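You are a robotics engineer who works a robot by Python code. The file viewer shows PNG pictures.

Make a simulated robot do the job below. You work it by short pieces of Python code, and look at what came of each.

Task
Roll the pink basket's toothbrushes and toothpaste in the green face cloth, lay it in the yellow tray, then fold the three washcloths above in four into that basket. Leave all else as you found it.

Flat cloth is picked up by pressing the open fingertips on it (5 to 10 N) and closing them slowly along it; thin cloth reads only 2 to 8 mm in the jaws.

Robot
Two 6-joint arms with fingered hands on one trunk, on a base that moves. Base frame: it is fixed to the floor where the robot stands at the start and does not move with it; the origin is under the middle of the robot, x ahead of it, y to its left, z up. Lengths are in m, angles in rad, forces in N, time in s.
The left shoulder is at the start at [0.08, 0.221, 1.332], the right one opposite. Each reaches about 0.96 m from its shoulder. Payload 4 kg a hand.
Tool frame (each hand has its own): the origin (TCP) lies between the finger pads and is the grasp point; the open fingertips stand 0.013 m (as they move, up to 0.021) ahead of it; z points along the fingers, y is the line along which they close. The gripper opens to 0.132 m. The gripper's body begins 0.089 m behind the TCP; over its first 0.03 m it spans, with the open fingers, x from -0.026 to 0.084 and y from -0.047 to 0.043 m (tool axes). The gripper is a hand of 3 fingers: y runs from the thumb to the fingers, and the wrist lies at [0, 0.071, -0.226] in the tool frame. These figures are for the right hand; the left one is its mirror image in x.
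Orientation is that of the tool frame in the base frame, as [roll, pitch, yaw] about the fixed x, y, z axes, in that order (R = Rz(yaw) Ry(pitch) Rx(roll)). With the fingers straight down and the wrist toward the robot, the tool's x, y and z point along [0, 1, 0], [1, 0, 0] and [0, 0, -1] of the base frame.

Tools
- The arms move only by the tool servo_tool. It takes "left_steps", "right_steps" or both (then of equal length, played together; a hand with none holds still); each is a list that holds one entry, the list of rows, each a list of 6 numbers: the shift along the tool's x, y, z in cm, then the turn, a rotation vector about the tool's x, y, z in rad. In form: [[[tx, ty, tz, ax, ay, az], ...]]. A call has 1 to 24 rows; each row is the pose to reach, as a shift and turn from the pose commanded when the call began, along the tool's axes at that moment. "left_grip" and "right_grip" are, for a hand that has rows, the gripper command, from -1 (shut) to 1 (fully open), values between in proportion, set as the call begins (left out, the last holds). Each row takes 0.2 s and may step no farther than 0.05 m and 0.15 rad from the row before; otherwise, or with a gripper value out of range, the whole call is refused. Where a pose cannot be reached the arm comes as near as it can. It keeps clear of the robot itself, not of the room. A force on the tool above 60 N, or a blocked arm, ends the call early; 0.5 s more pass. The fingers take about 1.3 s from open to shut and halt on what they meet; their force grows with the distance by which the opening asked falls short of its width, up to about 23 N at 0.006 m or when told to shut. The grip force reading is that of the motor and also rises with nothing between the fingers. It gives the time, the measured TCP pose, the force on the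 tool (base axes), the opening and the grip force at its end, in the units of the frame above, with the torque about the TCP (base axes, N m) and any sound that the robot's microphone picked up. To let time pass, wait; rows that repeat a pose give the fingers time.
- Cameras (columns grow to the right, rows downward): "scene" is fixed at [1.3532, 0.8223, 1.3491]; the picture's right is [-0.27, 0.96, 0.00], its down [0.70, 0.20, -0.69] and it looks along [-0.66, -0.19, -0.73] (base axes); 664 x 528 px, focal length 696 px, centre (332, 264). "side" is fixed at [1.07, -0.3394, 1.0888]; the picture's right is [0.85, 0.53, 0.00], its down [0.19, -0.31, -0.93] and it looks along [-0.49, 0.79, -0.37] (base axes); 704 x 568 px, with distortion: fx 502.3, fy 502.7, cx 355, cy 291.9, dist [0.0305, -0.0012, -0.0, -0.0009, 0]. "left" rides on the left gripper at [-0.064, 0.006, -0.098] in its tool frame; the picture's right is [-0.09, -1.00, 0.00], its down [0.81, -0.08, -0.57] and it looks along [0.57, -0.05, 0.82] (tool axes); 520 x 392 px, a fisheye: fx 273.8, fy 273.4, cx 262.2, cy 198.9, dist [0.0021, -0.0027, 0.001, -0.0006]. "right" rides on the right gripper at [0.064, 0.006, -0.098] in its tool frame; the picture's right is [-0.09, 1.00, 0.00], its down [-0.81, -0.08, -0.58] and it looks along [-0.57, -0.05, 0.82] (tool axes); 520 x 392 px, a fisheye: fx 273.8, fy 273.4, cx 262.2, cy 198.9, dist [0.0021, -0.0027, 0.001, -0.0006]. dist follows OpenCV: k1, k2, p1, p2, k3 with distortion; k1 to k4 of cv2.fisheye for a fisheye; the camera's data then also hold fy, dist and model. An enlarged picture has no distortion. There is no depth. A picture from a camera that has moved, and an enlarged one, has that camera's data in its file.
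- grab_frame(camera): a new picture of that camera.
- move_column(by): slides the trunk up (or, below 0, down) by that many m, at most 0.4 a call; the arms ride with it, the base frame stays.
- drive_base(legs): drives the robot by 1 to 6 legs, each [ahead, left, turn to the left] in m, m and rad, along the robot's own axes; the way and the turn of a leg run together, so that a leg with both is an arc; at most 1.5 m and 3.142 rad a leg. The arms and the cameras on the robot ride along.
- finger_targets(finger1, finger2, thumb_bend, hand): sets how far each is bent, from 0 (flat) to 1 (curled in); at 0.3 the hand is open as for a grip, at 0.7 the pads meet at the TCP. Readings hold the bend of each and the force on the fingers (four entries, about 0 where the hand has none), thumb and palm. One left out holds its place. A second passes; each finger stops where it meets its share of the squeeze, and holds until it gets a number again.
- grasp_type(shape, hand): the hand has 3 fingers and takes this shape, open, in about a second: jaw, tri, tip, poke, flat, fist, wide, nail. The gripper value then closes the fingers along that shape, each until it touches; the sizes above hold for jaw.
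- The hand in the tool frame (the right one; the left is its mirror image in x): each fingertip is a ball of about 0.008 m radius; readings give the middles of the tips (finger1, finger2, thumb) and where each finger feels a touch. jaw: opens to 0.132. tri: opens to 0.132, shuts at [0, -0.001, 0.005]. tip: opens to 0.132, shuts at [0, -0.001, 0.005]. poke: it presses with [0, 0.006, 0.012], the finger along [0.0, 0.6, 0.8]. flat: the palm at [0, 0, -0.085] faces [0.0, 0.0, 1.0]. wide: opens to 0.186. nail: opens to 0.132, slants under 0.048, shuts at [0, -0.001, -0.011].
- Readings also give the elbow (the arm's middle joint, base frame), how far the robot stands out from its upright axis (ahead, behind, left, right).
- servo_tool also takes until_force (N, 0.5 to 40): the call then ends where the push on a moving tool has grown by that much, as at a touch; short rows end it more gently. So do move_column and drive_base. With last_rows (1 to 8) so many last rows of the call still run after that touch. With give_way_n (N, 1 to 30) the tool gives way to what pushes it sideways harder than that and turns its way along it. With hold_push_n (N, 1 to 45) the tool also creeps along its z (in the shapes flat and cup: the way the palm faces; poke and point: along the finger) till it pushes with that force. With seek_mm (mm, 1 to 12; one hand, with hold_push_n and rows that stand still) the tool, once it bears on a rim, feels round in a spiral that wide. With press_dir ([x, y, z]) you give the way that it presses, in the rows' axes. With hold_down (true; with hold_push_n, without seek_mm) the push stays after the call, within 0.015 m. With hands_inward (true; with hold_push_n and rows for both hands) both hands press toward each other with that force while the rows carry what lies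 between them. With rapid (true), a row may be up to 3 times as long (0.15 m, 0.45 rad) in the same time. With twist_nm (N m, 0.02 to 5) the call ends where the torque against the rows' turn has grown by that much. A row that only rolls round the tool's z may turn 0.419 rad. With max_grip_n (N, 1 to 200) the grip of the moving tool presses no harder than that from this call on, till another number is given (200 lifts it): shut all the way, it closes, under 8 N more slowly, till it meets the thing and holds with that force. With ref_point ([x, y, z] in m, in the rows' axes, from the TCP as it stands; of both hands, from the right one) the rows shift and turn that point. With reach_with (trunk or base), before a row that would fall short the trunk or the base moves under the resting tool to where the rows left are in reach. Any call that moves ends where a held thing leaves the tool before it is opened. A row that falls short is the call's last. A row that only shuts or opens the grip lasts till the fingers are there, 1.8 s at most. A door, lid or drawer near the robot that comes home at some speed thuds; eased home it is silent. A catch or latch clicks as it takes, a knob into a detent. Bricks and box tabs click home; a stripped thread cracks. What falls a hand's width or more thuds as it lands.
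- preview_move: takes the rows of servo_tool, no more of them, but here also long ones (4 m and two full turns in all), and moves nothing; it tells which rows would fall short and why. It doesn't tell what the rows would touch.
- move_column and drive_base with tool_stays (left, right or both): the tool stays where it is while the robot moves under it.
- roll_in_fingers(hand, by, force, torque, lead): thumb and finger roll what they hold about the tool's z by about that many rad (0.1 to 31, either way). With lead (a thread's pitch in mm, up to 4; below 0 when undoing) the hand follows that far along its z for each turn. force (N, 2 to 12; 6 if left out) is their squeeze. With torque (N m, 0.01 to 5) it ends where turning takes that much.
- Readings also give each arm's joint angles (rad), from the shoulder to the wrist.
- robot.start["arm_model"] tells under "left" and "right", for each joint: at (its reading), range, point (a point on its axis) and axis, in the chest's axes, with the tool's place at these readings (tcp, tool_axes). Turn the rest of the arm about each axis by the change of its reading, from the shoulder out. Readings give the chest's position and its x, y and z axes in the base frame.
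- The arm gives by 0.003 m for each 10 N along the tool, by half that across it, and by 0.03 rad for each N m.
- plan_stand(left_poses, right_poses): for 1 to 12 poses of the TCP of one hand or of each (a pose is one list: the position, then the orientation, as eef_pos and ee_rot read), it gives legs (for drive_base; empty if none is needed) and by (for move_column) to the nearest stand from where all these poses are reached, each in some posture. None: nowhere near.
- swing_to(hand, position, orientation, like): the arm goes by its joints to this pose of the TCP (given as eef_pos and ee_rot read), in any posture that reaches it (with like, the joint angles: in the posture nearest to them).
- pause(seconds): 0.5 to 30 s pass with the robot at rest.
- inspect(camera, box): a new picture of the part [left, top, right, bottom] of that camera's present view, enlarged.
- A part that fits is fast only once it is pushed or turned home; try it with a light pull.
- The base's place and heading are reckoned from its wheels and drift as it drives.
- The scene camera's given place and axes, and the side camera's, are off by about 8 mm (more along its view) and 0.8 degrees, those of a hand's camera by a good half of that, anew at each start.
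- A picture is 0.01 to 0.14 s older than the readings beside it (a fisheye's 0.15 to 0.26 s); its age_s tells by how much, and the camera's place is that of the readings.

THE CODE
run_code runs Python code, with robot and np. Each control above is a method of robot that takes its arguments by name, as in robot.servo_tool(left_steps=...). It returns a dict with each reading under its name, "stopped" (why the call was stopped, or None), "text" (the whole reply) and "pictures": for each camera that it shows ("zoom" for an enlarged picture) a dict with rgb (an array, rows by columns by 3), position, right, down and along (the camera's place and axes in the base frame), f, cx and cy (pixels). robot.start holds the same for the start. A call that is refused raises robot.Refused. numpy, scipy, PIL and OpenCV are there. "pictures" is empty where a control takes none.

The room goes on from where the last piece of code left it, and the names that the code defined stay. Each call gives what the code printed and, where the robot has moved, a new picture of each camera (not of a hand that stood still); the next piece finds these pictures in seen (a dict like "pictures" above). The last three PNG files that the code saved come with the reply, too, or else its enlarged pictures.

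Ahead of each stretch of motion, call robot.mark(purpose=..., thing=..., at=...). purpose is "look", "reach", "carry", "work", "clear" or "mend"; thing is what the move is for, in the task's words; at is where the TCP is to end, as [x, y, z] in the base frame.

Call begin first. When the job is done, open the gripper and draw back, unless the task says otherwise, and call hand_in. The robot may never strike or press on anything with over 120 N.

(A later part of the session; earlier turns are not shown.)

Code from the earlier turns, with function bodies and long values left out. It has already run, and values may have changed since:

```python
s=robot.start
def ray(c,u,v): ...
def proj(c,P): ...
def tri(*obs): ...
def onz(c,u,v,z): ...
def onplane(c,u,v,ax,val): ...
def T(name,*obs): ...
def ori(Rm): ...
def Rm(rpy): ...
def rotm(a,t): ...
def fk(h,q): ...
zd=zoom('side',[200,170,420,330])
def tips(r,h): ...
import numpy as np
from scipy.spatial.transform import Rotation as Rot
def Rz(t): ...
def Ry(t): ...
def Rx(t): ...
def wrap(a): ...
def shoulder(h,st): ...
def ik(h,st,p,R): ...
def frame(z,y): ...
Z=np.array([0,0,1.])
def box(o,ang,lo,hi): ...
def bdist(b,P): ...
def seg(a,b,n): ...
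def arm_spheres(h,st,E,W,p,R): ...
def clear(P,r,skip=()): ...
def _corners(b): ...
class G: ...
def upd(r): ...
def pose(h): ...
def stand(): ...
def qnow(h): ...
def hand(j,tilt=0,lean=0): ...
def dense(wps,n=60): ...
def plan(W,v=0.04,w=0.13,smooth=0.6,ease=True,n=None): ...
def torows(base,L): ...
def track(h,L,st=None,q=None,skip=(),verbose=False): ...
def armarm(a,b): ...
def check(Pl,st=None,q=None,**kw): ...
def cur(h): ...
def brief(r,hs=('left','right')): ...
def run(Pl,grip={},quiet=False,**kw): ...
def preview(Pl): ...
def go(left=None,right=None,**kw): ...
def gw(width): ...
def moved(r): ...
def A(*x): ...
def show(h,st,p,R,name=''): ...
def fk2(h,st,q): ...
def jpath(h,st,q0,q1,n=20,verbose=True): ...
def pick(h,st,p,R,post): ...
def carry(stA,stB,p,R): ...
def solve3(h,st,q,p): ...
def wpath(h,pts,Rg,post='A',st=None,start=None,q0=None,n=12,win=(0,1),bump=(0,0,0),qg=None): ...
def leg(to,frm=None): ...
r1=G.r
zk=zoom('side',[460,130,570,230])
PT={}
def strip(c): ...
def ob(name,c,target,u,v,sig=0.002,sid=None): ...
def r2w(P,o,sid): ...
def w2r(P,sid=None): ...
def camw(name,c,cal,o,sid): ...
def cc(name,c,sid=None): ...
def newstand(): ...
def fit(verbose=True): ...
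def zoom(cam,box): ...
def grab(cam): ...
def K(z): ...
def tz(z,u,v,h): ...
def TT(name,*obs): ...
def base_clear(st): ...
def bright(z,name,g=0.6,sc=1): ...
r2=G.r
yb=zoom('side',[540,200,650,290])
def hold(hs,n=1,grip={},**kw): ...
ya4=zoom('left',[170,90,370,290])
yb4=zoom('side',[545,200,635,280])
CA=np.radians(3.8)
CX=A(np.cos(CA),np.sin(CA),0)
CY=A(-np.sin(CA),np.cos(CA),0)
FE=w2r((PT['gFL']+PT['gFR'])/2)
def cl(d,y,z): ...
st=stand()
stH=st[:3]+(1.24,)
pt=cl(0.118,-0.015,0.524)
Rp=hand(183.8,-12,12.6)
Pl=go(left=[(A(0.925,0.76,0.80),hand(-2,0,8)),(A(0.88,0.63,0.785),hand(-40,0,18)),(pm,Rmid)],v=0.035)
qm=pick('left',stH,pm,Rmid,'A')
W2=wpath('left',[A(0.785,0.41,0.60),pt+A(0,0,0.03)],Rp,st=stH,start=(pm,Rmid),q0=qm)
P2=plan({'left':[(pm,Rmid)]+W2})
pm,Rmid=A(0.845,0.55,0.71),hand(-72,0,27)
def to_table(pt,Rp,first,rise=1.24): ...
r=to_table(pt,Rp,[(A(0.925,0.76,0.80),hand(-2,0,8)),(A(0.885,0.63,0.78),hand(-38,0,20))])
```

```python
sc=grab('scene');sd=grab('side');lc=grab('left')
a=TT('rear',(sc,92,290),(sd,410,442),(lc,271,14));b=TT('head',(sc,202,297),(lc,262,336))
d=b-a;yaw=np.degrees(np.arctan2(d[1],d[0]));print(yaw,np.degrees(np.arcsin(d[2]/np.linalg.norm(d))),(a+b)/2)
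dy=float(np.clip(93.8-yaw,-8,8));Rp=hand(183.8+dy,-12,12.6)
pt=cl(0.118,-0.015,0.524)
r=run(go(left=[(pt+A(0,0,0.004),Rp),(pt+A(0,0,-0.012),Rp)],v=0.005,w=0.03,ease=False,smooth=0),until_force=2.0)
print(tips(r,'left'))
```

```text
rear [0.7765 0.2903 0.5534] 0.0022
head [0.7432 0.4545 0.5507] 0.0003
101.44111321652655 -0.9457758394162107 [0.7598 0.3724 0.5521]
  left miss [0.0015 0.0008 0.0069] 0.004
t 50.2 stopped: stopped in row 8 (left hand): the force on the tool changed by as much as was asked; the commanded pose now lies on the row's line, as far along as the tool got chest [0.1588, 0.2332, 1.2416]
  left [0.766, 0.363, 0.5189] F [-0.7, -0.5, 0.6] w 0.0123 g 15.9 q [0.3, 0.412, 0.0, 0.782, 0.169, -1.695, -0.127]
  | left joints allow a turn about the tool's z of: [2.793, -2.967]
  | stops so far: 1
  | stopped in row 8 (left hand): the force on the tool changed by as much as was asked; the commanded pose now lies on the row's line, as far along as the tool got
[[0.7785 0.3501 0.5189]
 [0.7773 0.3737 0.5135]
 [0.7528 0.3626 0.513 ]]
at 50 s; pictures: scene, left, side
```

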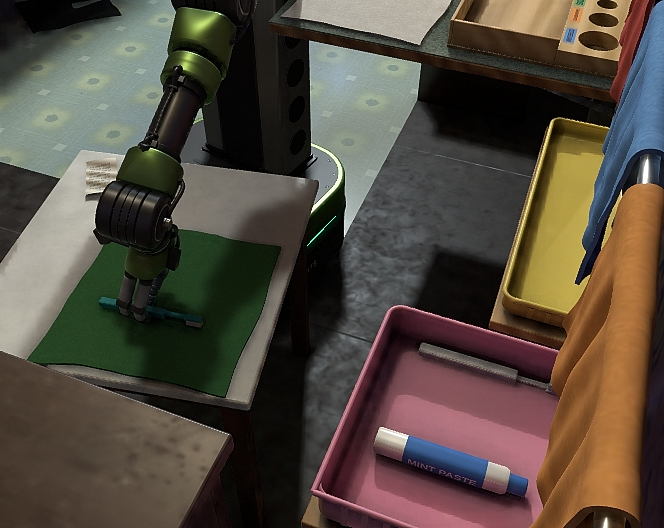

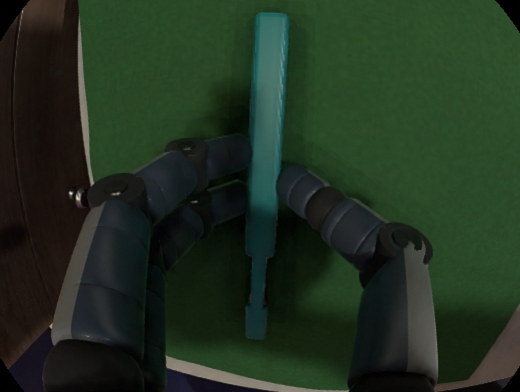

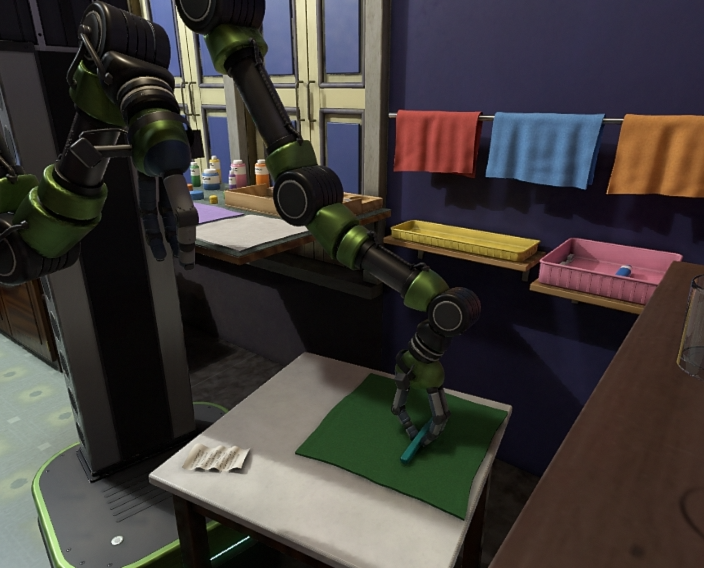

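```python
def release_up(w,dz=0.005,h='left'):
    p,R=pose(h);G.cmd[h]=None
    return run({h:[(p+A(0,0,dz*0.4),R),(p+A(0,0,dz*0.8),R),(p+A(0,0,dz),R)]},grip={h:gw(w)},quiet=True)
def to_basket(last,w,low):
    p,R=cur('left')
    up=(p+A(0,0,0.03),R)
    Pl=go(left=[up]+wpath('left',[A(0.795,0.42,0.61),pm],Rmid,start=up));res=check(Pl)
    assert res['left']['ok'] and res['left']['clear'][0]>0.02
    r=run(Pl)
    if r['stopped']: return r
    r=moved(robot.move_column(by=low-stand()[3],tool_stays='left'))
    if r['stopped']: return r
    Pl=go(left=last,v=0.035);res=check(Pl,skip=('basket',))
    assert res['left']['ok'] and res['left']['clear'][0]>0.02
    return run(Pl,grip={'left':gw(w)})
robot.mark(purpose='clear',thing='teal toothbrush',at=[0.766,0.363,0.55])
r=release_up(0.036)
robot.mark(purpose='reach',thing='toothpaste',at=[1.001,0.85,0.725])
Rt=hand(-3.3,4,22)
show('left',stand()[:3]+(1.0,),A(1.001,0.85,0.722),Rt)
r=to_basket([(A(0.91,0.65,0.79),hand(-36,2,24)),(A(0.985,0.78,0.80),hand(-6,4,22)),(A(1.001,0.85,0.755),Rt)],0.056,1.0)
```

```text
d=0.708 
    [ 0.8362  1.1809  0.      0.5956  0.1957 -0.9555  2.3572] 0.56 0.033 basket
left 18 rows {'ok': np.True_, 'clear': (0.068, 'desk', 9), 'margin': 0.198, 'jump': 0.16, 'q': array([ 0.684 ,  0.2016,  0.    ,  1.5627,  0.7386, -1.3986,  1.3447])}
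 arm-arm 0.257
  left miss [-0.0014 -0.0022  0.0012] 0.001
t 55.3 stopped: None chest [0.1597, 0.2336, 1.2402]
  left [0.8436, 0.5478, 0.7112] F [0.0, 0.0, -0.4] w 0.0365 g 0.1 q [0.688, 0.199, 0.0, 1.574, 0.738, -1.403, 1.347]
  | left joints allow a turn about the tool's z of: [4.712, -1.396]
  | stops so far: 1
t 59.4 stopped: None chest [0.1584, 0.2333, 0.9994]
  left [0.8435, 0.5482, 0.7113] F [0.5, -0.1, -0.2] w 0.0365 g 0.1 q [0.688, 0.457, 0.0, 1.963, 0.771, -1.885, 1.787]
  right [0.5854, 0.0368, 0.6756] F [-0.3, 0.2, -0.4] w 0.0493 g 0.0 q [-0.524, 0.197, 0.0, 2.32, -0.417, -1.799, -2.8]
  | stops so far: 1
[0.1569, 0.2339, -0.308]
left 13 rows {'ok': np.True_, 'clear': (0.069, 'desk', 0), 'margin': 0.141, 'jump': 0.17, 'q': array([ 0.8333,  1.2114,  0.    ,  0.6312,  0.1866, -1.0201,  2.3733])}
 arm-arm 0.283
  left miss [ 0.002   0.0016 -0.001 ] 0.002
t 62.5 stopped: None chest [0.1591, 0.2338, 1.0005]
  left [1.003, 0.8516, 0.754] F [0.2, -0.8, 0.0] w 0.0559 g 0.0 q [0.841, 1.218, 0.0, 0.623, 0.19, -1.018, 2.37]
  | left joints allow a turn about the tool's z of: [0.349, -0.349]
  | stops so far: 1
at 62 s; pictures: scene, right, left, side
```

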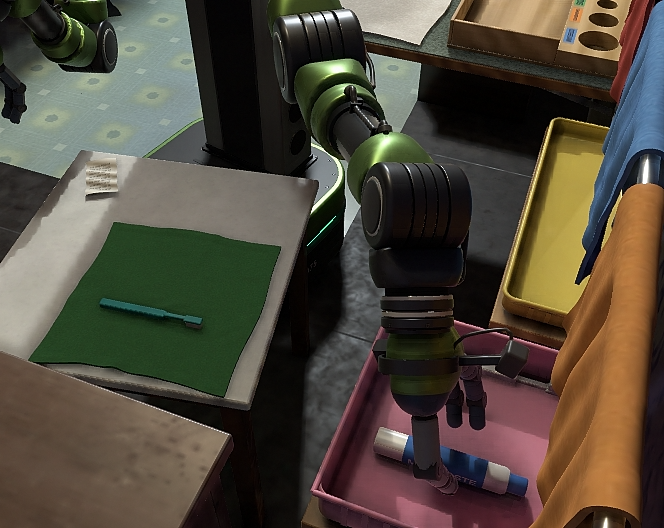

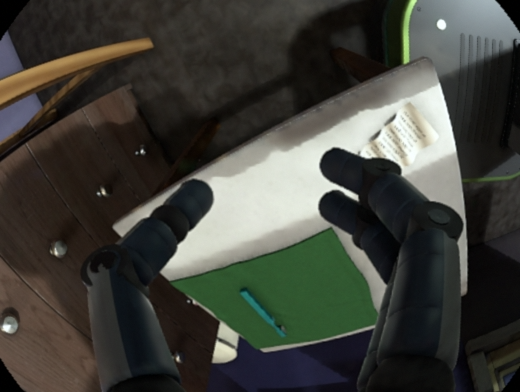

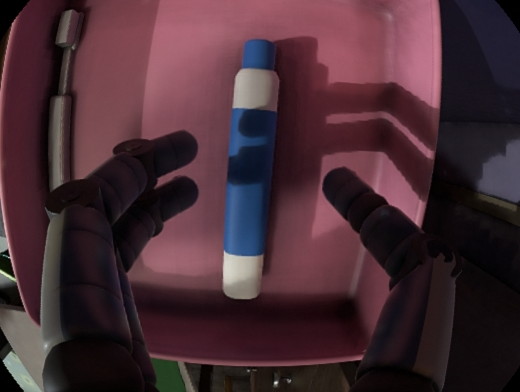

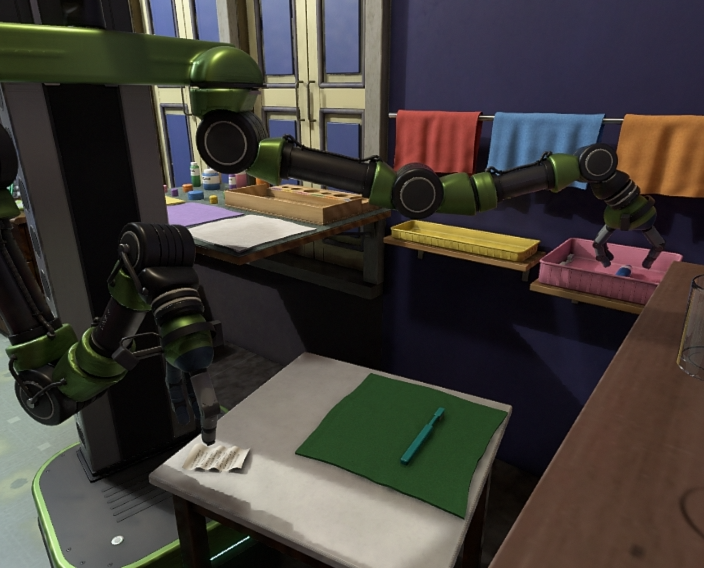

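```python
lc=grab('left');sc=grab('scene')
a=tz(lc,243,270,0.7185);b=tz(lc,256,85,0.7185);print(a,b,np.degrees(np.arctan2(*(b-a)[[1,0]])))
print(TT('tail',(lc,241,296),(sc,377,440)),TT('cap',(lc,260,43),(sc,527,486)))
c=a+(b-a)*(0.848-a[1])/(b[1]-a[1]);print(c)
tgt=A(c[0]-0.0003,0.8465,0.731)
r=run(go(left=[(tgt,Rt)],v=0.012,ease=False))
r=run(go(left=[(tgt-Z*0.014,Rt)],v=0.003,ease=False,smooth=0),until_force=2.0);print(tips(r,'left'))
r=hold('left',3,grip={'left':-1},max_grip_n=16);print(r['left_finger forces'],tips(r,'left'))
```

```text
[0.9977 0.791  0.7185] [1.0043 0.9006 0.7185] 86.56522518410203
tail [0.9972 0.7758 0.7228] 0.0017
cap [1.0057 0.9253 0.7209] 0.0005
[0.9972 0.7758 0.7228] [1.0057 0.9253 0.7209]
[1.0011 0.848  0.7185]
  left miss [-0.      0.0011 -0.001 ] 0.003
t 64.3 stopped: None chest [0.1591, 0.2338, 1.0005]
  left [1.0008, 0.8476, 0.73] F [0.1, -0.5, -0.9] w 0.0559 g 0.1 q [0.838, 1.173, 0.0, 0.648, 0.19, -0.995, 2.368]
  | left joints allow a turn about the tool's z of: [0.349, -0.349]
  | stops so far: 1
  left miss [-0.      0.0015  0.0084] 0.002
t 65.5 stopped: stopped in row 4 (left hand): the force on the tool changed by as much as was asked; the commanded pose now lies on the row's line, as far along as the tool got chest [0.1591, 0.2338, 1.0004]
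  left [1.0008, 0.848, 0.7254] F [0.5, 0.2, 0.3] w 0.0559 g 0.1 q [0.838, 1.171, 0.0, 0.637, 0.192, -0.986, 2.367]
  | left joints allow a turn about the tool's z of: [0.349, -0.349]
  | stops so far: 1
  | stopped in row 4 (left hand): the force on the tool changed by as much as was asked; the commanded pose now lies on the row's line, as far along as the tool got
[[0.9659 0.8634 0.7227]
 [0.9646 0.8418 0.7146]
 [1.0375 0.846  0.7231]]
  left miss [-0.0001 -0.0005 -0.0002] 0.002
t 67.7 stopped: None chest [0.1591, 0.2338, 1.0005]
  left [1.0007, 0.8475, 0.7252] F [0.0, -0.1, -0.7] w 0.02 g 15.8 q [0.838, 1.166, 0.0, 0.648, 0.192, -0.988, 2.367]
  | left joints allow a turn about the tool's z of: [0.349, -0.349]
  | stops so far: 1
[6.4, 7.3, 0.0, 0.0, 14.3, 0.0] [[0.9848 0.8625 0.724 ]
 [0.9831 0.8394 0.7151]
 [1.017  0.8475 0.7238]]
at 68 s; pictures: scene, left, side
```

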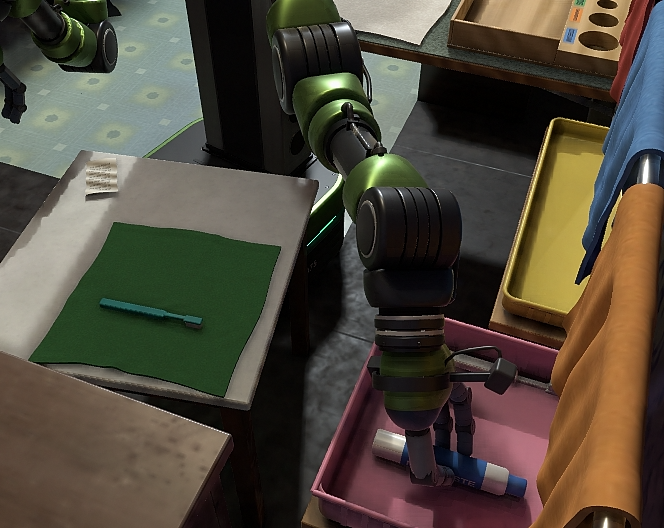

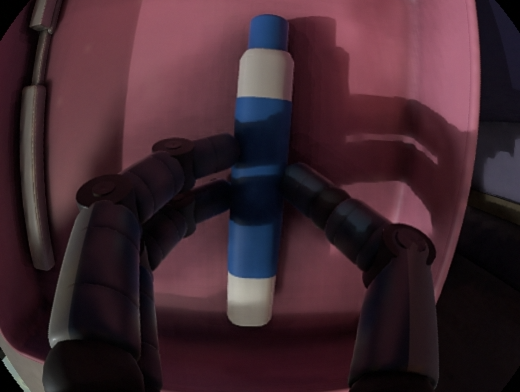

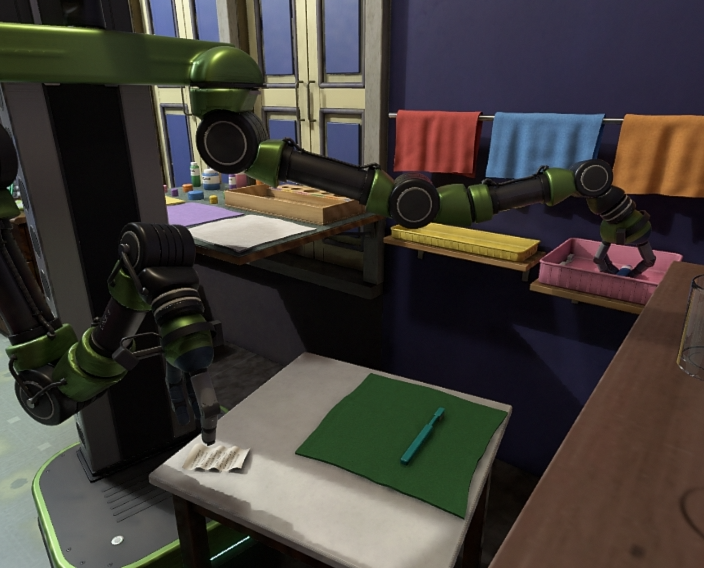

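```python
robot.mark(purpose='carry',thing='toothpaste',at=cl(0.147,0,0.525).tolist())
p,R=cur('left')
r=run(go(left=[(p+A(0,0,0.055),R)],v=0.015));print(r['left_finger forces'],r['left_fingertips'])
ya4=zoom('left',[150,0,390,340]);yb4=zoom('side',[575,200,675,290]);bright(ya4,'a.png',0.55);bright(yb4,'b.png')
```

```text
left miss [-0.0006 -0.0003 -0.0004] 0.003
t 69.4 stopped: None chest [0.1592, 0.2339, 1.0005]
  left [1.0002, 0.8477, 0.78] F [0.5, -0.2, -0.2] w 0.0201 g 16.3 q [0.838, 1.223, 0.0, 0.689, 0.182, -1.087, 2.388]
  | left joints allow a turn about the tool's z of: [0.349, -0.349]
  | stops so far: 1
[5.9, 7.1, 0.0, 0.0, 13.2, 0.0] [[-0.0115, 0.0164, 0.0038], [0.0122, 0.0175, 0.0047], [-0.0003, -0.0161, 0.0028]]
at 69 s; pictures: scene, left, side, a.png, b.png
```

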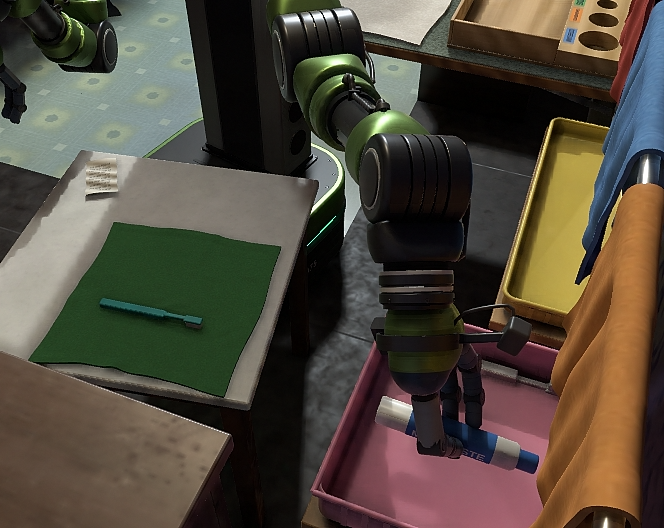

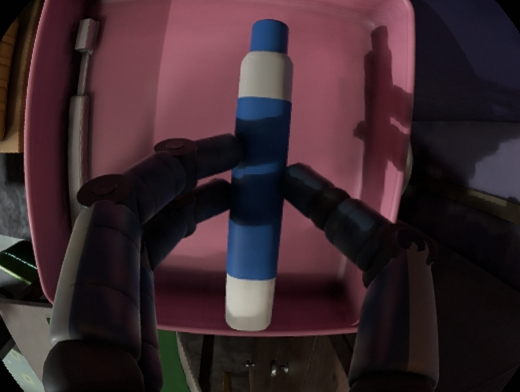

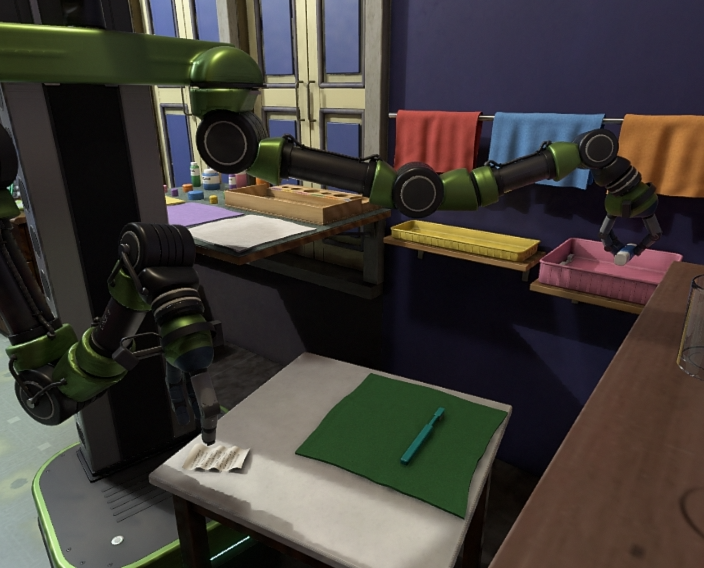

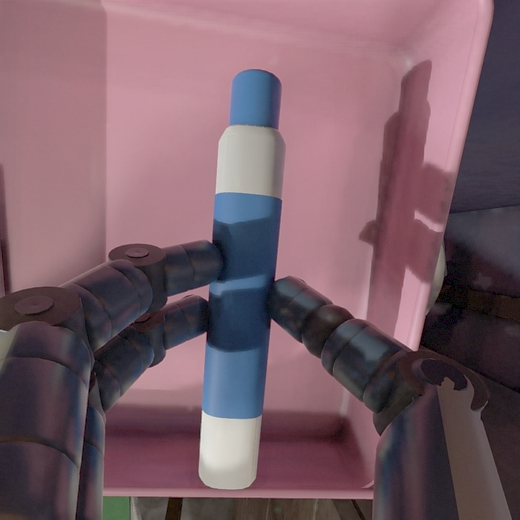

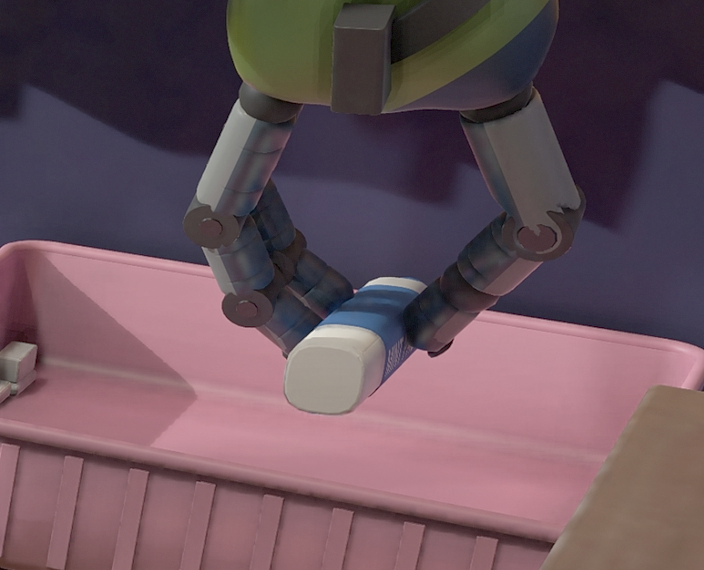

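```python
sc=grab('scene');sd=grab('side')
a=TT('teal rear',(sc,100,302),(sd,404,462));b=TT('teal head',(sc,202,323),(sd,441,410))
for q in(a,b): print(((FE-q)@CX,(q-FE)@CY))
pt=cl(0.150,0.0,0.527);Rp=hand(183.8,-12,20)
show('left',stand()[:3]+(1.25,),pt,Rp)
r=to_table(pt,Rp,[(A(0.975,0.77,0.805),hand(-6,4,22)),(A(0.905,0.645,0.785),hand(-38,2,24))],rise=1.25)
sc=grab('scene');lc=grab('left')
```

```text
teal rear [0.7682 0.2873 0.5128] 0.0006
teal head [0.7626 0.4578 0.5138] 0.0012
(np.float64(0.11929588404445184), np.float64(-0.08992175361559969))
(np.float64(0.11353943651339025), np.float64(0.08048344809708614))
 d=0.673 
    [ 0.3899  0.2759  0.      0.9481  0.3031 -1.7366 -0.1322] 0.27 0.087 table
left 13 rows {'ok': np.True_, 'clear': (0.064, 'desk', 12), 'margin': 0.128, 'jump': 0.2, 'q': array([ 0.68  ,  0.4551,  0.    ,  1.9586,  0.769 , -1.8787,  1.7873])}
 arm-arm 0.283
  left miss [-0.0002 -0.0002 -0.001 ] 0.002
t 73.2 stopped: None chest [0.1599, 0.2342, 1.0013]
  left [0.8448, 0.5498, 0.709] F [0.4, 0.5, -1.4] w 0.0198 g 16.4 q [0.688, 0.459, 0.0, 1.96, 0.77, -1.878, 1.787]
  | left joints allow a turn about the tool's z of: [0.175, -1.222]
  | stops so far: 1
t 77.4 stopped: None chest [0.1594, 0.2343, 1.2493]
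  left [0.8456, 0.551, 0.7091] F [-0.4, 0.3, -0.5] w 0.0189 g 15.9 q [0.689, 0.199, 0.0, 1.548, 0.742, -1.382, 1.332]
  right [0.5851, 0.036, 0.9243] F [0.8, -0.1, -0.3] w 0.0493 g 0.1 q [-0.522, 0.197, 0.0, 2.32, -0.417, -1.799, -2.8]
  | stops so far: 1
[0.1569, 0.2339, -0.308]
left 16 rows {'ok': np.True_, 'clear': (0.084, 'desk', 7), 'margin': 0.178, 'jump': 0.11, 'q': array([ 0.3891,  0.2376,  0.    ,  1.0839,  0.3099, -1.8293, -0.1013])}
 arm-arm 0.271
  left miss [ 0.0002 -0.      0.0025] 0.003
t 81.1 stopped: None chest [0.1595, 0.234, 1.2493]
  left [0.7318, 0.375, 0.5545] F [0.6, -0.3, -0.4] w 0.0188 g 16.0 q [0.396, 0.237, 0.0, 1.096, 0.312, -1.84, -0.101]
  | left joints allow a turn about the tool's z of: [2.793, -2.967]
  | stops so far: 1
at 81 s; pictures: scene, right, left, side
```

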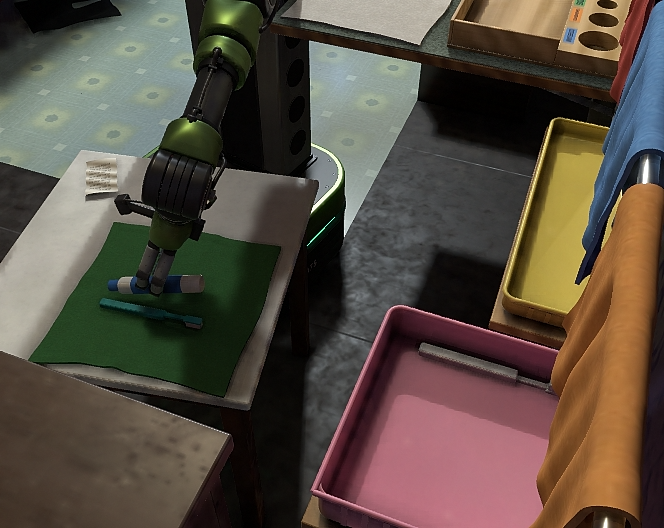

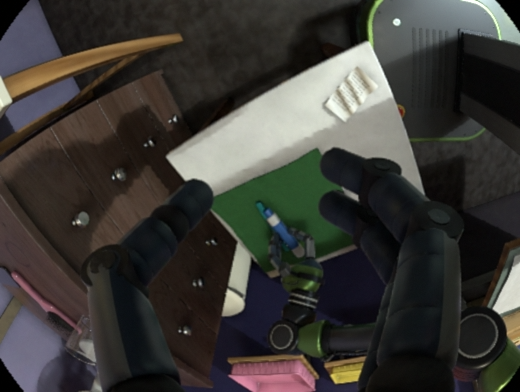

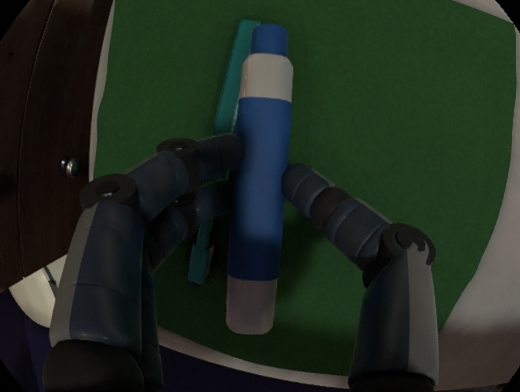

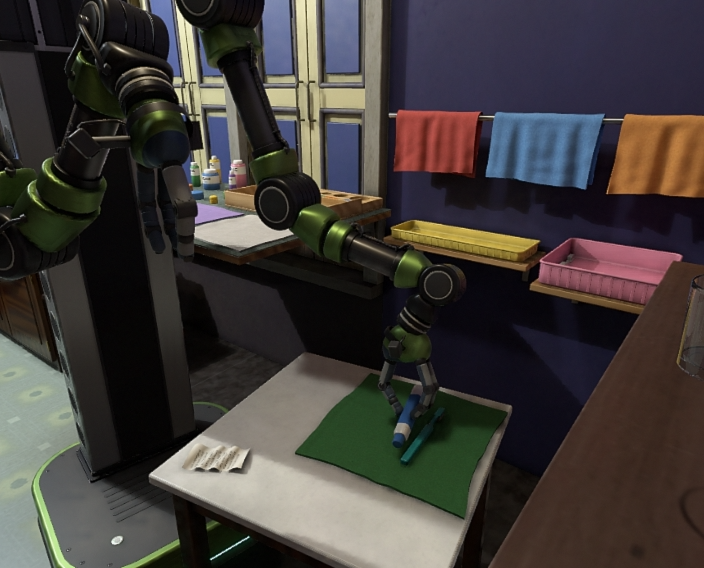

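```python
sd=grab('side')
a=TT('cap',(sc,108,287),(sd,398,440),(lc,270,30));b=TT('tail',(sc,202,283),(lc,249,326))
d=b-a;yaw=np.degrees(np.arctan2(d[1],d[0]));pit=np.degrees(np.arcsin(d[2]/np.linalg.norm(d)));print(yaw,pit,(a+b)/2)
p,R=cur('left');u=d/np.linalg.norm(d);ax=np.cross(u,CY);Rp=Rot.from_rotvec(ax/np.linalg.norm(ax)*np.arcsin(np.linalg.norm(ax))).as_matrix()@R
off=(a+b)/2-p;print(off)
pt=cl(0.148,-0.002,0.521);show('left',stand(),pt,Rp)
r=run(go(left=[(pt+A(0,0,0.012),Rp)],v=0.01,w=0.06,ease=False))
r=run(go(left=[(pt+A(0,0,-0.004),Rp)],v=0.004,ease=False,smooth=0),until_force=2.0)
print(tips(r,'left'))
```

```text
cap [0.75   0.3005 0.5376] 0.0046
tail [0.7206 0.4465 0.5567] 0.0014
101.35561744445165 7.308126664836912 [0.7353 0.3735 0.5472]
[ 0.0038 -0.0015 -0.0048]
 d=0.695 
    [ 0.4366  0.3707  0.      0.747   0.3163 -1.7055 -0.3691] 0.3 0.075 table
    [ 0.4366  0.3707  0.      0.747  -2.8252  1.7055  2.7725] 0.04 0.075 table
  left miss [ 0.0004 -0.0005  0.0023] 0.005
t 82.2 stopped: None chest [0.1598, 0.2342, 1.2493]
  left [0.7341, 0.3727, 0.5353] F [0.7, 0.1, -0.3] w 0.0188 g 16.3 q [0.443, 0.339, 0.0, 0.852, 0.319, -1.772, -0.344]
  | left joints allow a turn about the tool's z of: [2.618, -3.316]
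  | stops so far: 1
  left miss [0.0005 0.0006 0.0094] 0.004
t 83.7 stopped: stopped in row 5 (left hand): the force on the tool changed by as much as was asked; the commanded pose now lies on the row's line, as far along as the tool got chest [0.1596, 0.2341, 1.2492]
  left [0.7342, 0.3738, 0.5264] F [1.0, 0.6, 2.3] w 0.0199 g 12.5 q [0.443, 0.354, 0.0, 0.803, 0.316, -1.74, -0.354]
  | left joints allow a turn about the tool's z of: [2.618, -3.316]
  | stops so far: 1
  | stopped in row 5 (left hand): the force on the tool changed by as much as was asked; the commanded pose now lies on the row's line, as far along as the tool got
[[0.7488 0.3613 0.5314]
 [0.7518 0.383  0.5207]
 [0.717  0.3707 0.5195]]
at 84 s; pictures: scene, left, side
```

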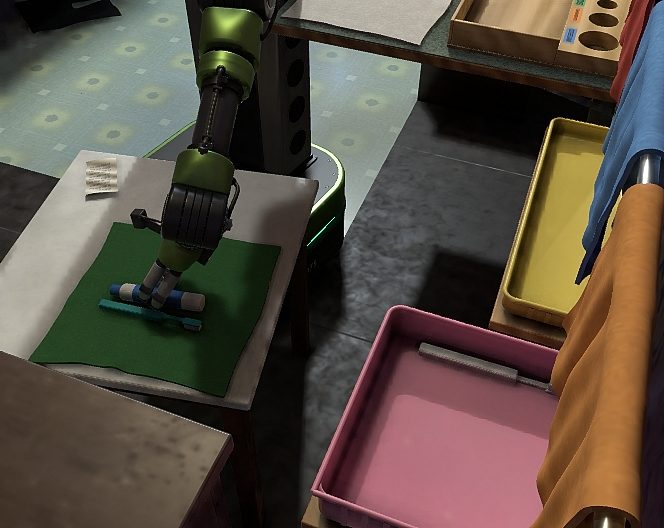

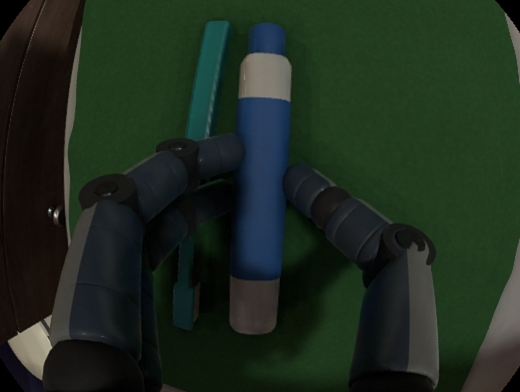

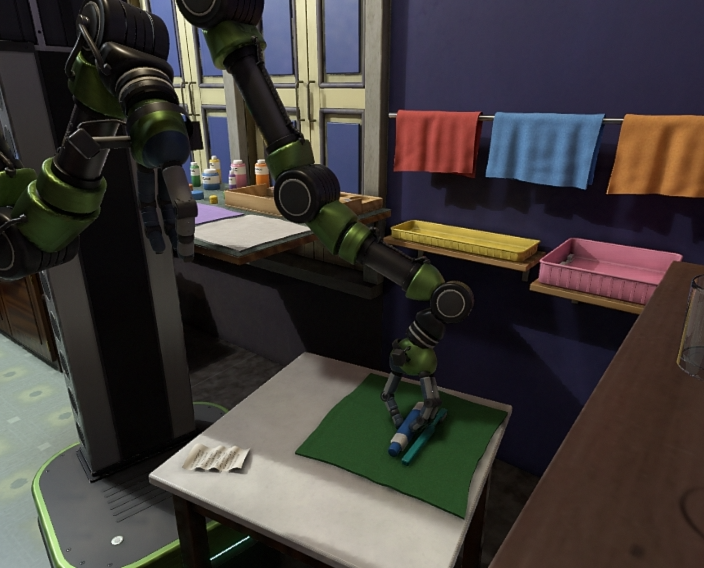

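```python
def intool(z,u,v,r,h,x):
    p=np.array(r[h+'_eef_pos']);R=Rm(r[h+'_ee_rot']);o,d=ray(K(z),u,v);o=R.T@(o-p);d=R.T@d;return o+d*(x-o[0])/d[0]
zk['sid']=1
print('w .034',[intool(zk,u,v,r1,'left',0.021)[1:] for u,v in((174,362),(214,458))],intool(zk,270,496,r1,'left',0.012)[1:],intool(zk,484,347,r1,'left',0.01)[1:])
print('w .055',[intool(yb,u,v,r2,'left',0.021)[1:] for u,v in((152,124),(161,218))],intool(yb,209,262,r2,'left',0.012)[1:],intool(yb,530,162,r2,'left',0.01)[1:])
print('w .132',[intool(zd,u,v,s,'left',-0.021)[1:] for u,v in((22,456),(40,503))],intool(zd,62,531,s,'left',-0.012)[1:])
robot.mark(purpose='clear',thing='toothpaste',at=[0.73,0.374,0.56])
p,R=pose('left');G.cmd['left']=None
r=run({'left':[(p+A(-0.001,0,0.002),R),(p+A(-0.002,0,0.004),R),(p+A(-0.003,0,0.006),R)]},grip={'left':gw(0.038)},quiet=True)
robot.mark(purpose='reach',thing='grey toothbrush',at=[0.94,0.865,0.73])
Rt=hand(-4,0,8)
r=to_basket([(A(0.89,0.65,0.79),hand(-36,0,18)),(A(0.935,0.77,0.80),hand(-6,0,10)),(A(0.945,0.815,0.775),Rt)],0.125,0.99)
```

```text
w .034 [array([ 0.0504, -0.0444]), array([ 0.0407, -0.0109])] [0.0272 0.0059] [-0.051  -0.0438]
w .055 [array([ 0.055 , -0.0468]), array([ 0.0494, -0.0132])] [0.0351 0.0051] [-0.0562 -0.0466]
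w .132 [array([ 0.0494, -0.0454]), array([ 0.0617, -0.0149])] [0.0696 0.0069]
left 18 rows {'ok': np.True_, 'clear': (0.083, 'desk', 9), 'margin': 0.154, 'jump': 0.13, 'q': array([ 0.6829,  0.1967,  0.    ,  1.5472,  0.7408, -1.3827,  1.3314])}
 arm-arm 0.27
  left miss [-0.0014  0.      0.0004] 0.003
t 88.9 stopped: None chest [0.1593, 0.2343, 1.2493]
  left [0.8436, 0.55, 0.7104] F [0.0, -1.4, 0.5] w 0.0388 g 0.0 q [0.688, 0.195, 0.0, 1.555, 0.742, -1.386, 1.332]
  | left joints allow a turn about the tool's z of: [4.712, -1.396]
  | stops so far: 1
t 93.5 stopped: None chest [0.1604, 0.2347, 0.9896]
  left [0.8436, 0.5504, 0.7109] F [-1.1, -0.5, -0.4] w 0.0388 g 0.1 q [0.688, 0.476, 0.0, 1.972, 0.778, -1.902, 1.808]
  right [0.5845, 0.0357, 0.6655] F [-0.1, 0.5, 0.2] w 0.0493 g 0.1 q [-0.522, 0.197, 0.0, 2.32, -0.417, -1.799, -2.801]
  | stops so far: 1
[0.1569, 0.2339, -0.308]
left 13 rows {'ok': np.True_, 'clear': (0.069, 'desk', 0), 'margin': 0.112, 'jump': 0.14, 'q': array([ 0.8814,  1.1497,  0.    ,  0.9086,  0.3095, -1.4136,  2.5014])}
 arm-arm 0.285
  left miss [ 0.001  -0.0022 -0.0028] 0.008
t 96.5 stopped: None chest [0.1596, 0.2343, 0.9905]
  left [0.946, 0.8128, 0.7722] F [0.8, -0.5, -0.8] w 0.1252 g 0.0 q [0.885, 1.159, 0.0, 0.895, 0.309, -1.412, 2.503]
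  | left joints allow a turn about the tool's z of: [0.698, -0.524]
  | stops so far: 1
at 96 s; pictures: scene, right, left, side
```

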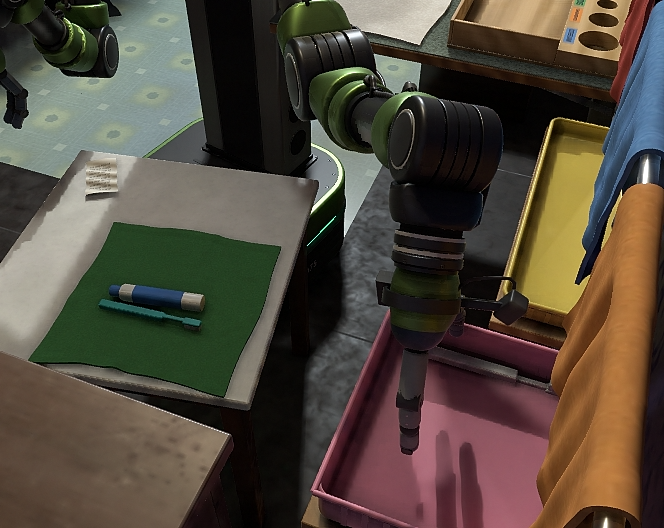

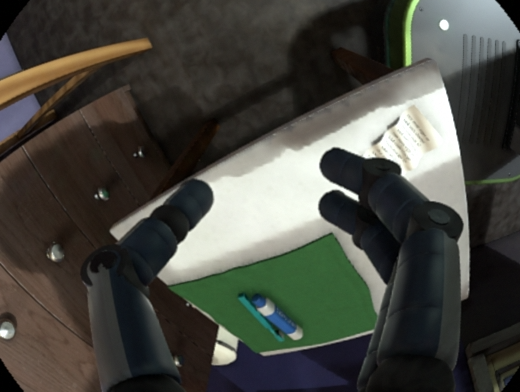

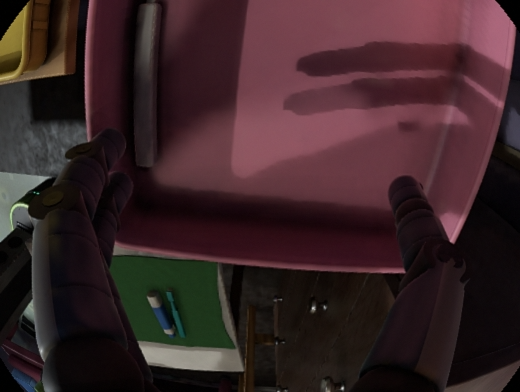

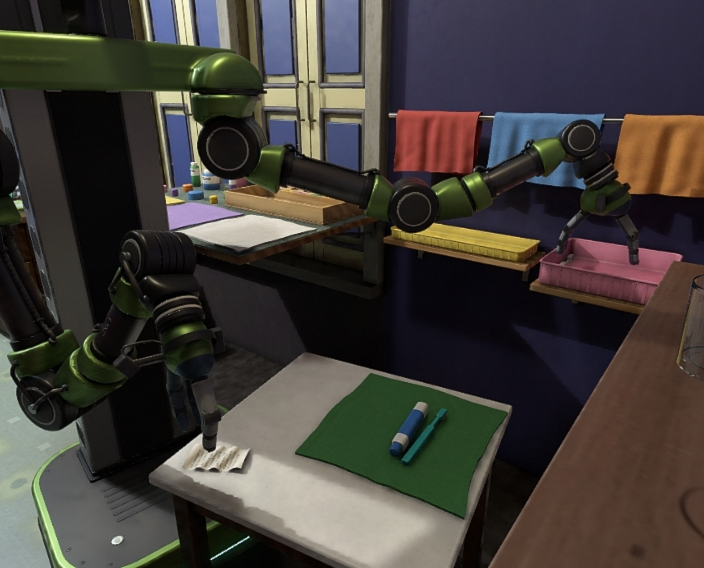

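```python
ya5=zoom('left',[60,0,260,220]);yb5=zoom('side',[535,220,615,290]);yc5=zoom('scene',[400,300,570,420])
bright(ya5,'a.png',0.5);bright(yb5,'b.png');bright(yc5,'c.png',0.5);print(tips(G.r,'left'))
```

```text
[[0.8766 0.8302 0.7696]
 [0.8747 0.8063 0.7656]
 [1.0182 0.8081 0.7679]]
at 96 s; pictures: a.png, b.png, c.png
```

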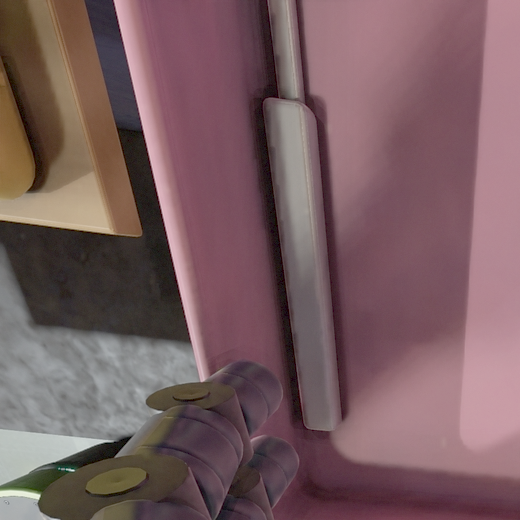

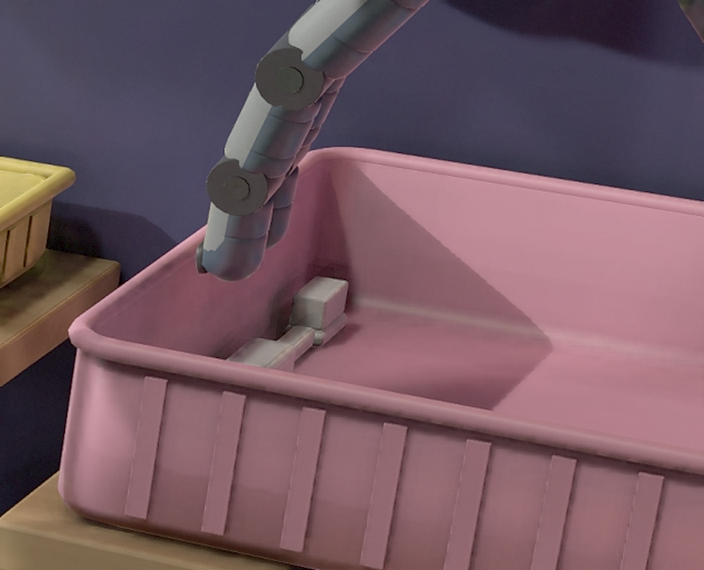

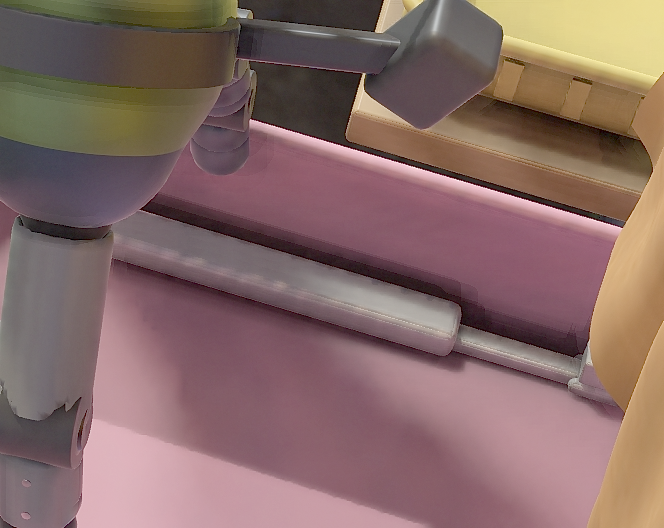

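```python
a=TT('top L',(ya5,265,100),(yc5,459,306),(yb5,254,339));b=TT('top R',(ya5,302,103),(yc5,452,335),(yb5,279,344))
h=(a[2]+b[2])/2
c=tz(ya5,305,428,h);d=tz(ya5,334,429,h);print(c,d)
# rim line from two planes
def plane(z,uv1,uv2):
    o,d1=ray(K(z),*uv1);_,d2=ray(K(z),*uv2);n=np.cross(d1,d2);return n/np.linalg.norm(n),o
n1,o1=plane(ya5,(122,0),(202,365));n2,o2=plane(yc5,(260,127),(610,230));n3,o3=plane(yb5,(80,322),(195,232))
for y in(0.80,0.86,0.92):
    M=np.array([n1[[0,2]],n2[[0,2]],n3[[0,2]]]);v=np.array([n1@o1-n1[1]*y,n2@o2-n2[1]*y,n3@o3-n3[1]*y]);print(y,np.linalg.lstsq(M,v,rcond=None)[0])
for lean in(4,7):
    show('left',stand(),A(0.9415,0.866,0.73),hand(-4,2,lean))
show('left',stand(),A(0.918,0.84,0.718),hand(-4,-3,0))
```

```text
top L [0.8697 0.9061 0.7145] 0.0014
top R [0.8789 0.9057 0.7135] 0.0029
[0.862  0.7991 0.714 ] [0.8745 0.7991 0.714 ]
0.8 [0.8591 0.7644]
0.86 [0.8659 0.7668]
0.92 [0.8728 0.7692]
 d=0.710 
    [ 0.9716  1.2494  0.      0.5589  0.4507 -1.2196  2.3561] 0.52 0.042 rail
    [ 0.9716  1.2494  0.      0.5589 -2.6909  1.2196 -0.7855] 0.17 0.042 rail
 d=0.702 
    [ 0.9593  1.1964  0.      0.6657  0.4063 -1.2362  2.3661] 0.63 0.049 basket
    [ 0.9593  1.1964  0.      0.6657 -2.7353  1.2362 -0.7755] 0.13 0.049 basket
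 d=0.701 
    [ 0.9607  1.1819  0.      0.6829  0.4181 -1.367   2.4408] 0.56 0.038 basket
    [ 0.9607  1.1819  0.      0.6829 -2.7234  1.367  -0.7008] 0.14 0.038 basket
at 96 s; pictures: none, as the robot has not moved
```

```python
Rt=hand(-4,2,3.5)
ft=np.array(G.r['left_fingertips']);fm=(ft[0]+ft[1])/2
def tcp_for(tipw,R,tool): return np.array(tipw)-R@tool
pA=tcp_for(A(0.8735,0.868,0.7225),Rt,fm);print(pA)
robot.mark(purpose='reach',thing='grey toothbrush',at=pA.tolist())
Pl=go(left=[(pA+A(0.003,-0.02,0.025),Rt),(pA+A(0,0,0.008),Rt)],v=0.015);check(Pl,skip=('basket',))
r=run(Pl,until_force=4.0)
if not r['stopped']:
    r=run(go(left=[(pA-Z*0.006,Rt)],v=0.003,ease=False,smooth=0),until_force=2.0)
print(tips(r,'left'),r['left_finger forces'],r['left_ft_torque'])
yb5=zoom('side',[535,220,615,290]);ya5=zoom('left',[60,40,260,280]);bright(ya5,'a.png',0.5);bright(yb5,'b.png')
```

```text
[0.9436 0.8629 0.73  ]
left 6 rows {'ok': np.True_, 'clear': (0.037, 'rail', 5), 'margin': 0.512, 'jump': 0.08, 'q': array([ 0.9684,  1.266 ,  0.    ,  0.5482,  0.4529, -1.2281,  2.366 ])}
 arm-arm 0.301
  left miss [ 0.0014 -0.0019 -0.0011] 0.006
t 100.2 stopped: None chest [0.1595, 0.2344, 0.9905]
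  left [0.945, 0.861, 0.7369] F [0.4, 0.7, -0.1] w 0.1252 g 0.0 q [0.97, 1.265, 0.0, 0.557, 0.454, -1.236, 2.367]
  | left joints allow a turn about the tool's z of: [0.175, -0.524]
  | stops so far: 1
  left miss [ 0.0009 -0.002   0.0066] 0.006
t 101.6 stopped: stopped in row 4 (left hand): the force on the tool changed by as much as was asked; the commanded pose now lies on the row's line, as far along as the tool got chest [0.1595, 0.2344, 0.9905]
  left [0.9445, 0.8609, 0.7306] F [0.0, 1.1, 0.2] w 0.1249 g 0.1 q [0.97, 1.267, 0.0, 0.536, 0.454, -1.223, 2.363]
  | left joints allow a turn about the tool's z of: [0.175, -0.524]
  | stops so far: 1
  | stopped in row 4 (left hand): the force on the tool changed by as much as was asked; the commanded pose now lies on the row's line, as far along as the tool got
[[0.8753 0.8782 0.7245]
 [0.8732 0.8546 0.7225]
 [1.0168 0.8557 0.7289]] [0.0, 0.3, 0.0, 0.0, 0.0, 0.0] [-0.02, 0.01, 0.03]
at 102 s; pictures: scene, left, side, a.png, b.png
```

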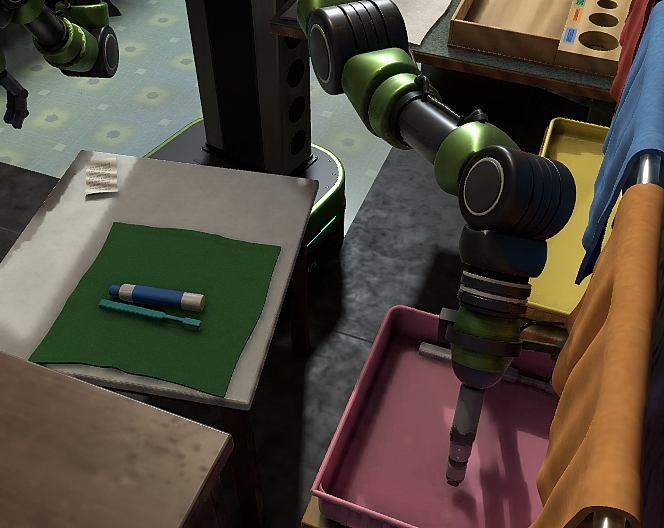

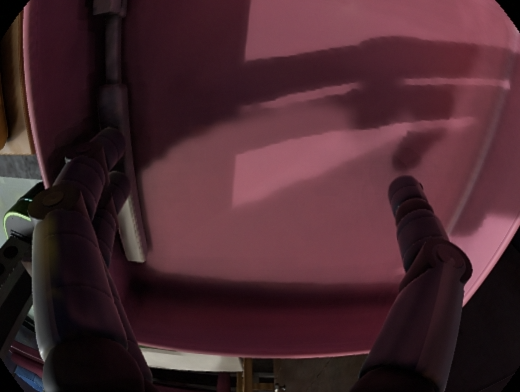

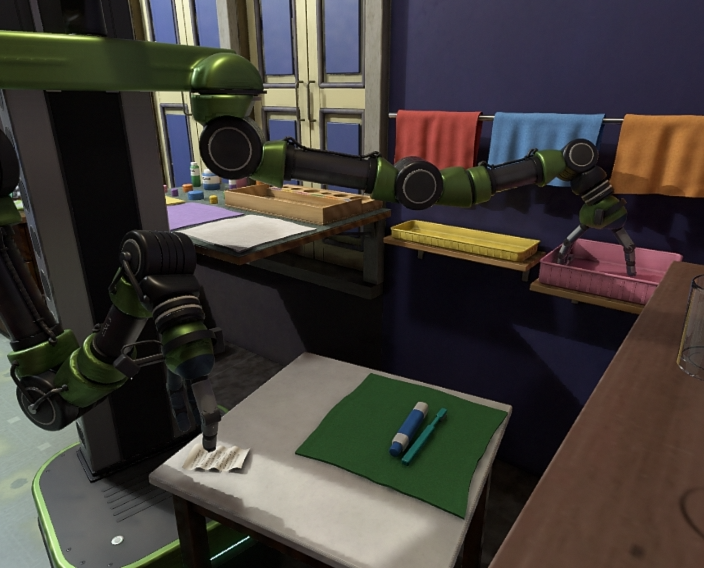

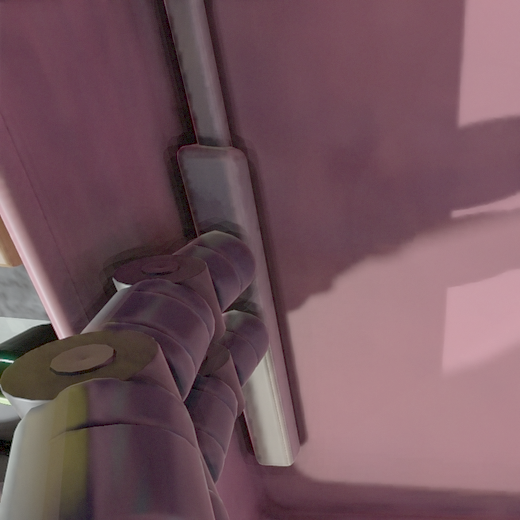

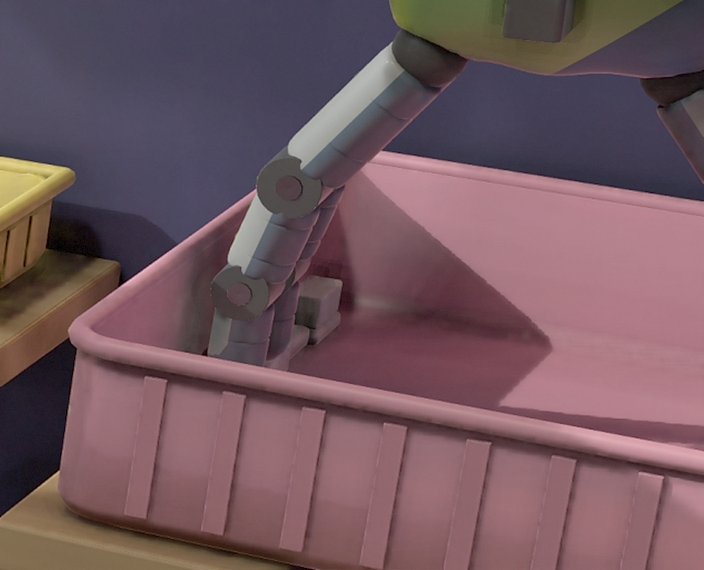

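```python
G.cmd={}
p,R=cur('left')
robot.mark(purpose='work',thing='grey toothbrush',at=(p+A(0.028,-0.02,0)).tolist())
R2=hand(-4,2,5)
L=[(p,R)]*2+plan({'left':[(p,R),(p+A(0.028,-0.022,0),R)]},v=0.005)['left']
show('left',stand(),*L[-1])
r=run({'left':L},hold_push_n=2.0);print(tips(r,'left'),r['left_finger forces'])
ya5=zoom('left',[40,0,300,320]);yc5=zoom('scene',[380,300,570,440]);bright(ya5,'a.png',0.5);bright(yc5,'c.png',0.5)
```

```text
d=0.722 NONE
  left miss [-0.001   0.0004  0.0001] 0.002
t 104.2 stopped: None chest [0.1593, 0.2342, 0.9905]
  left [0.9715, 0.8393, 0.7307] F [0.7, -0.1, 2.8] w 0.1249 g 0.2 q [0.923, 1.421, 0.0, 0.216, 0.461, -1.052, 2.328]
  | left joints allow a turn about the tool's z of: [0.0, -0.524]
  | stops so far: 1
[[0.9023 0.8565 0.7245]
 [0.9016 0.8332 0.7234]
 [1.0438 0.8341 0.7291]] [0.0, 2.4, 0.1, 0.0, 0.0, 0.0]
at 104 s; pictures: scene, left, side, a.png, c.png
```

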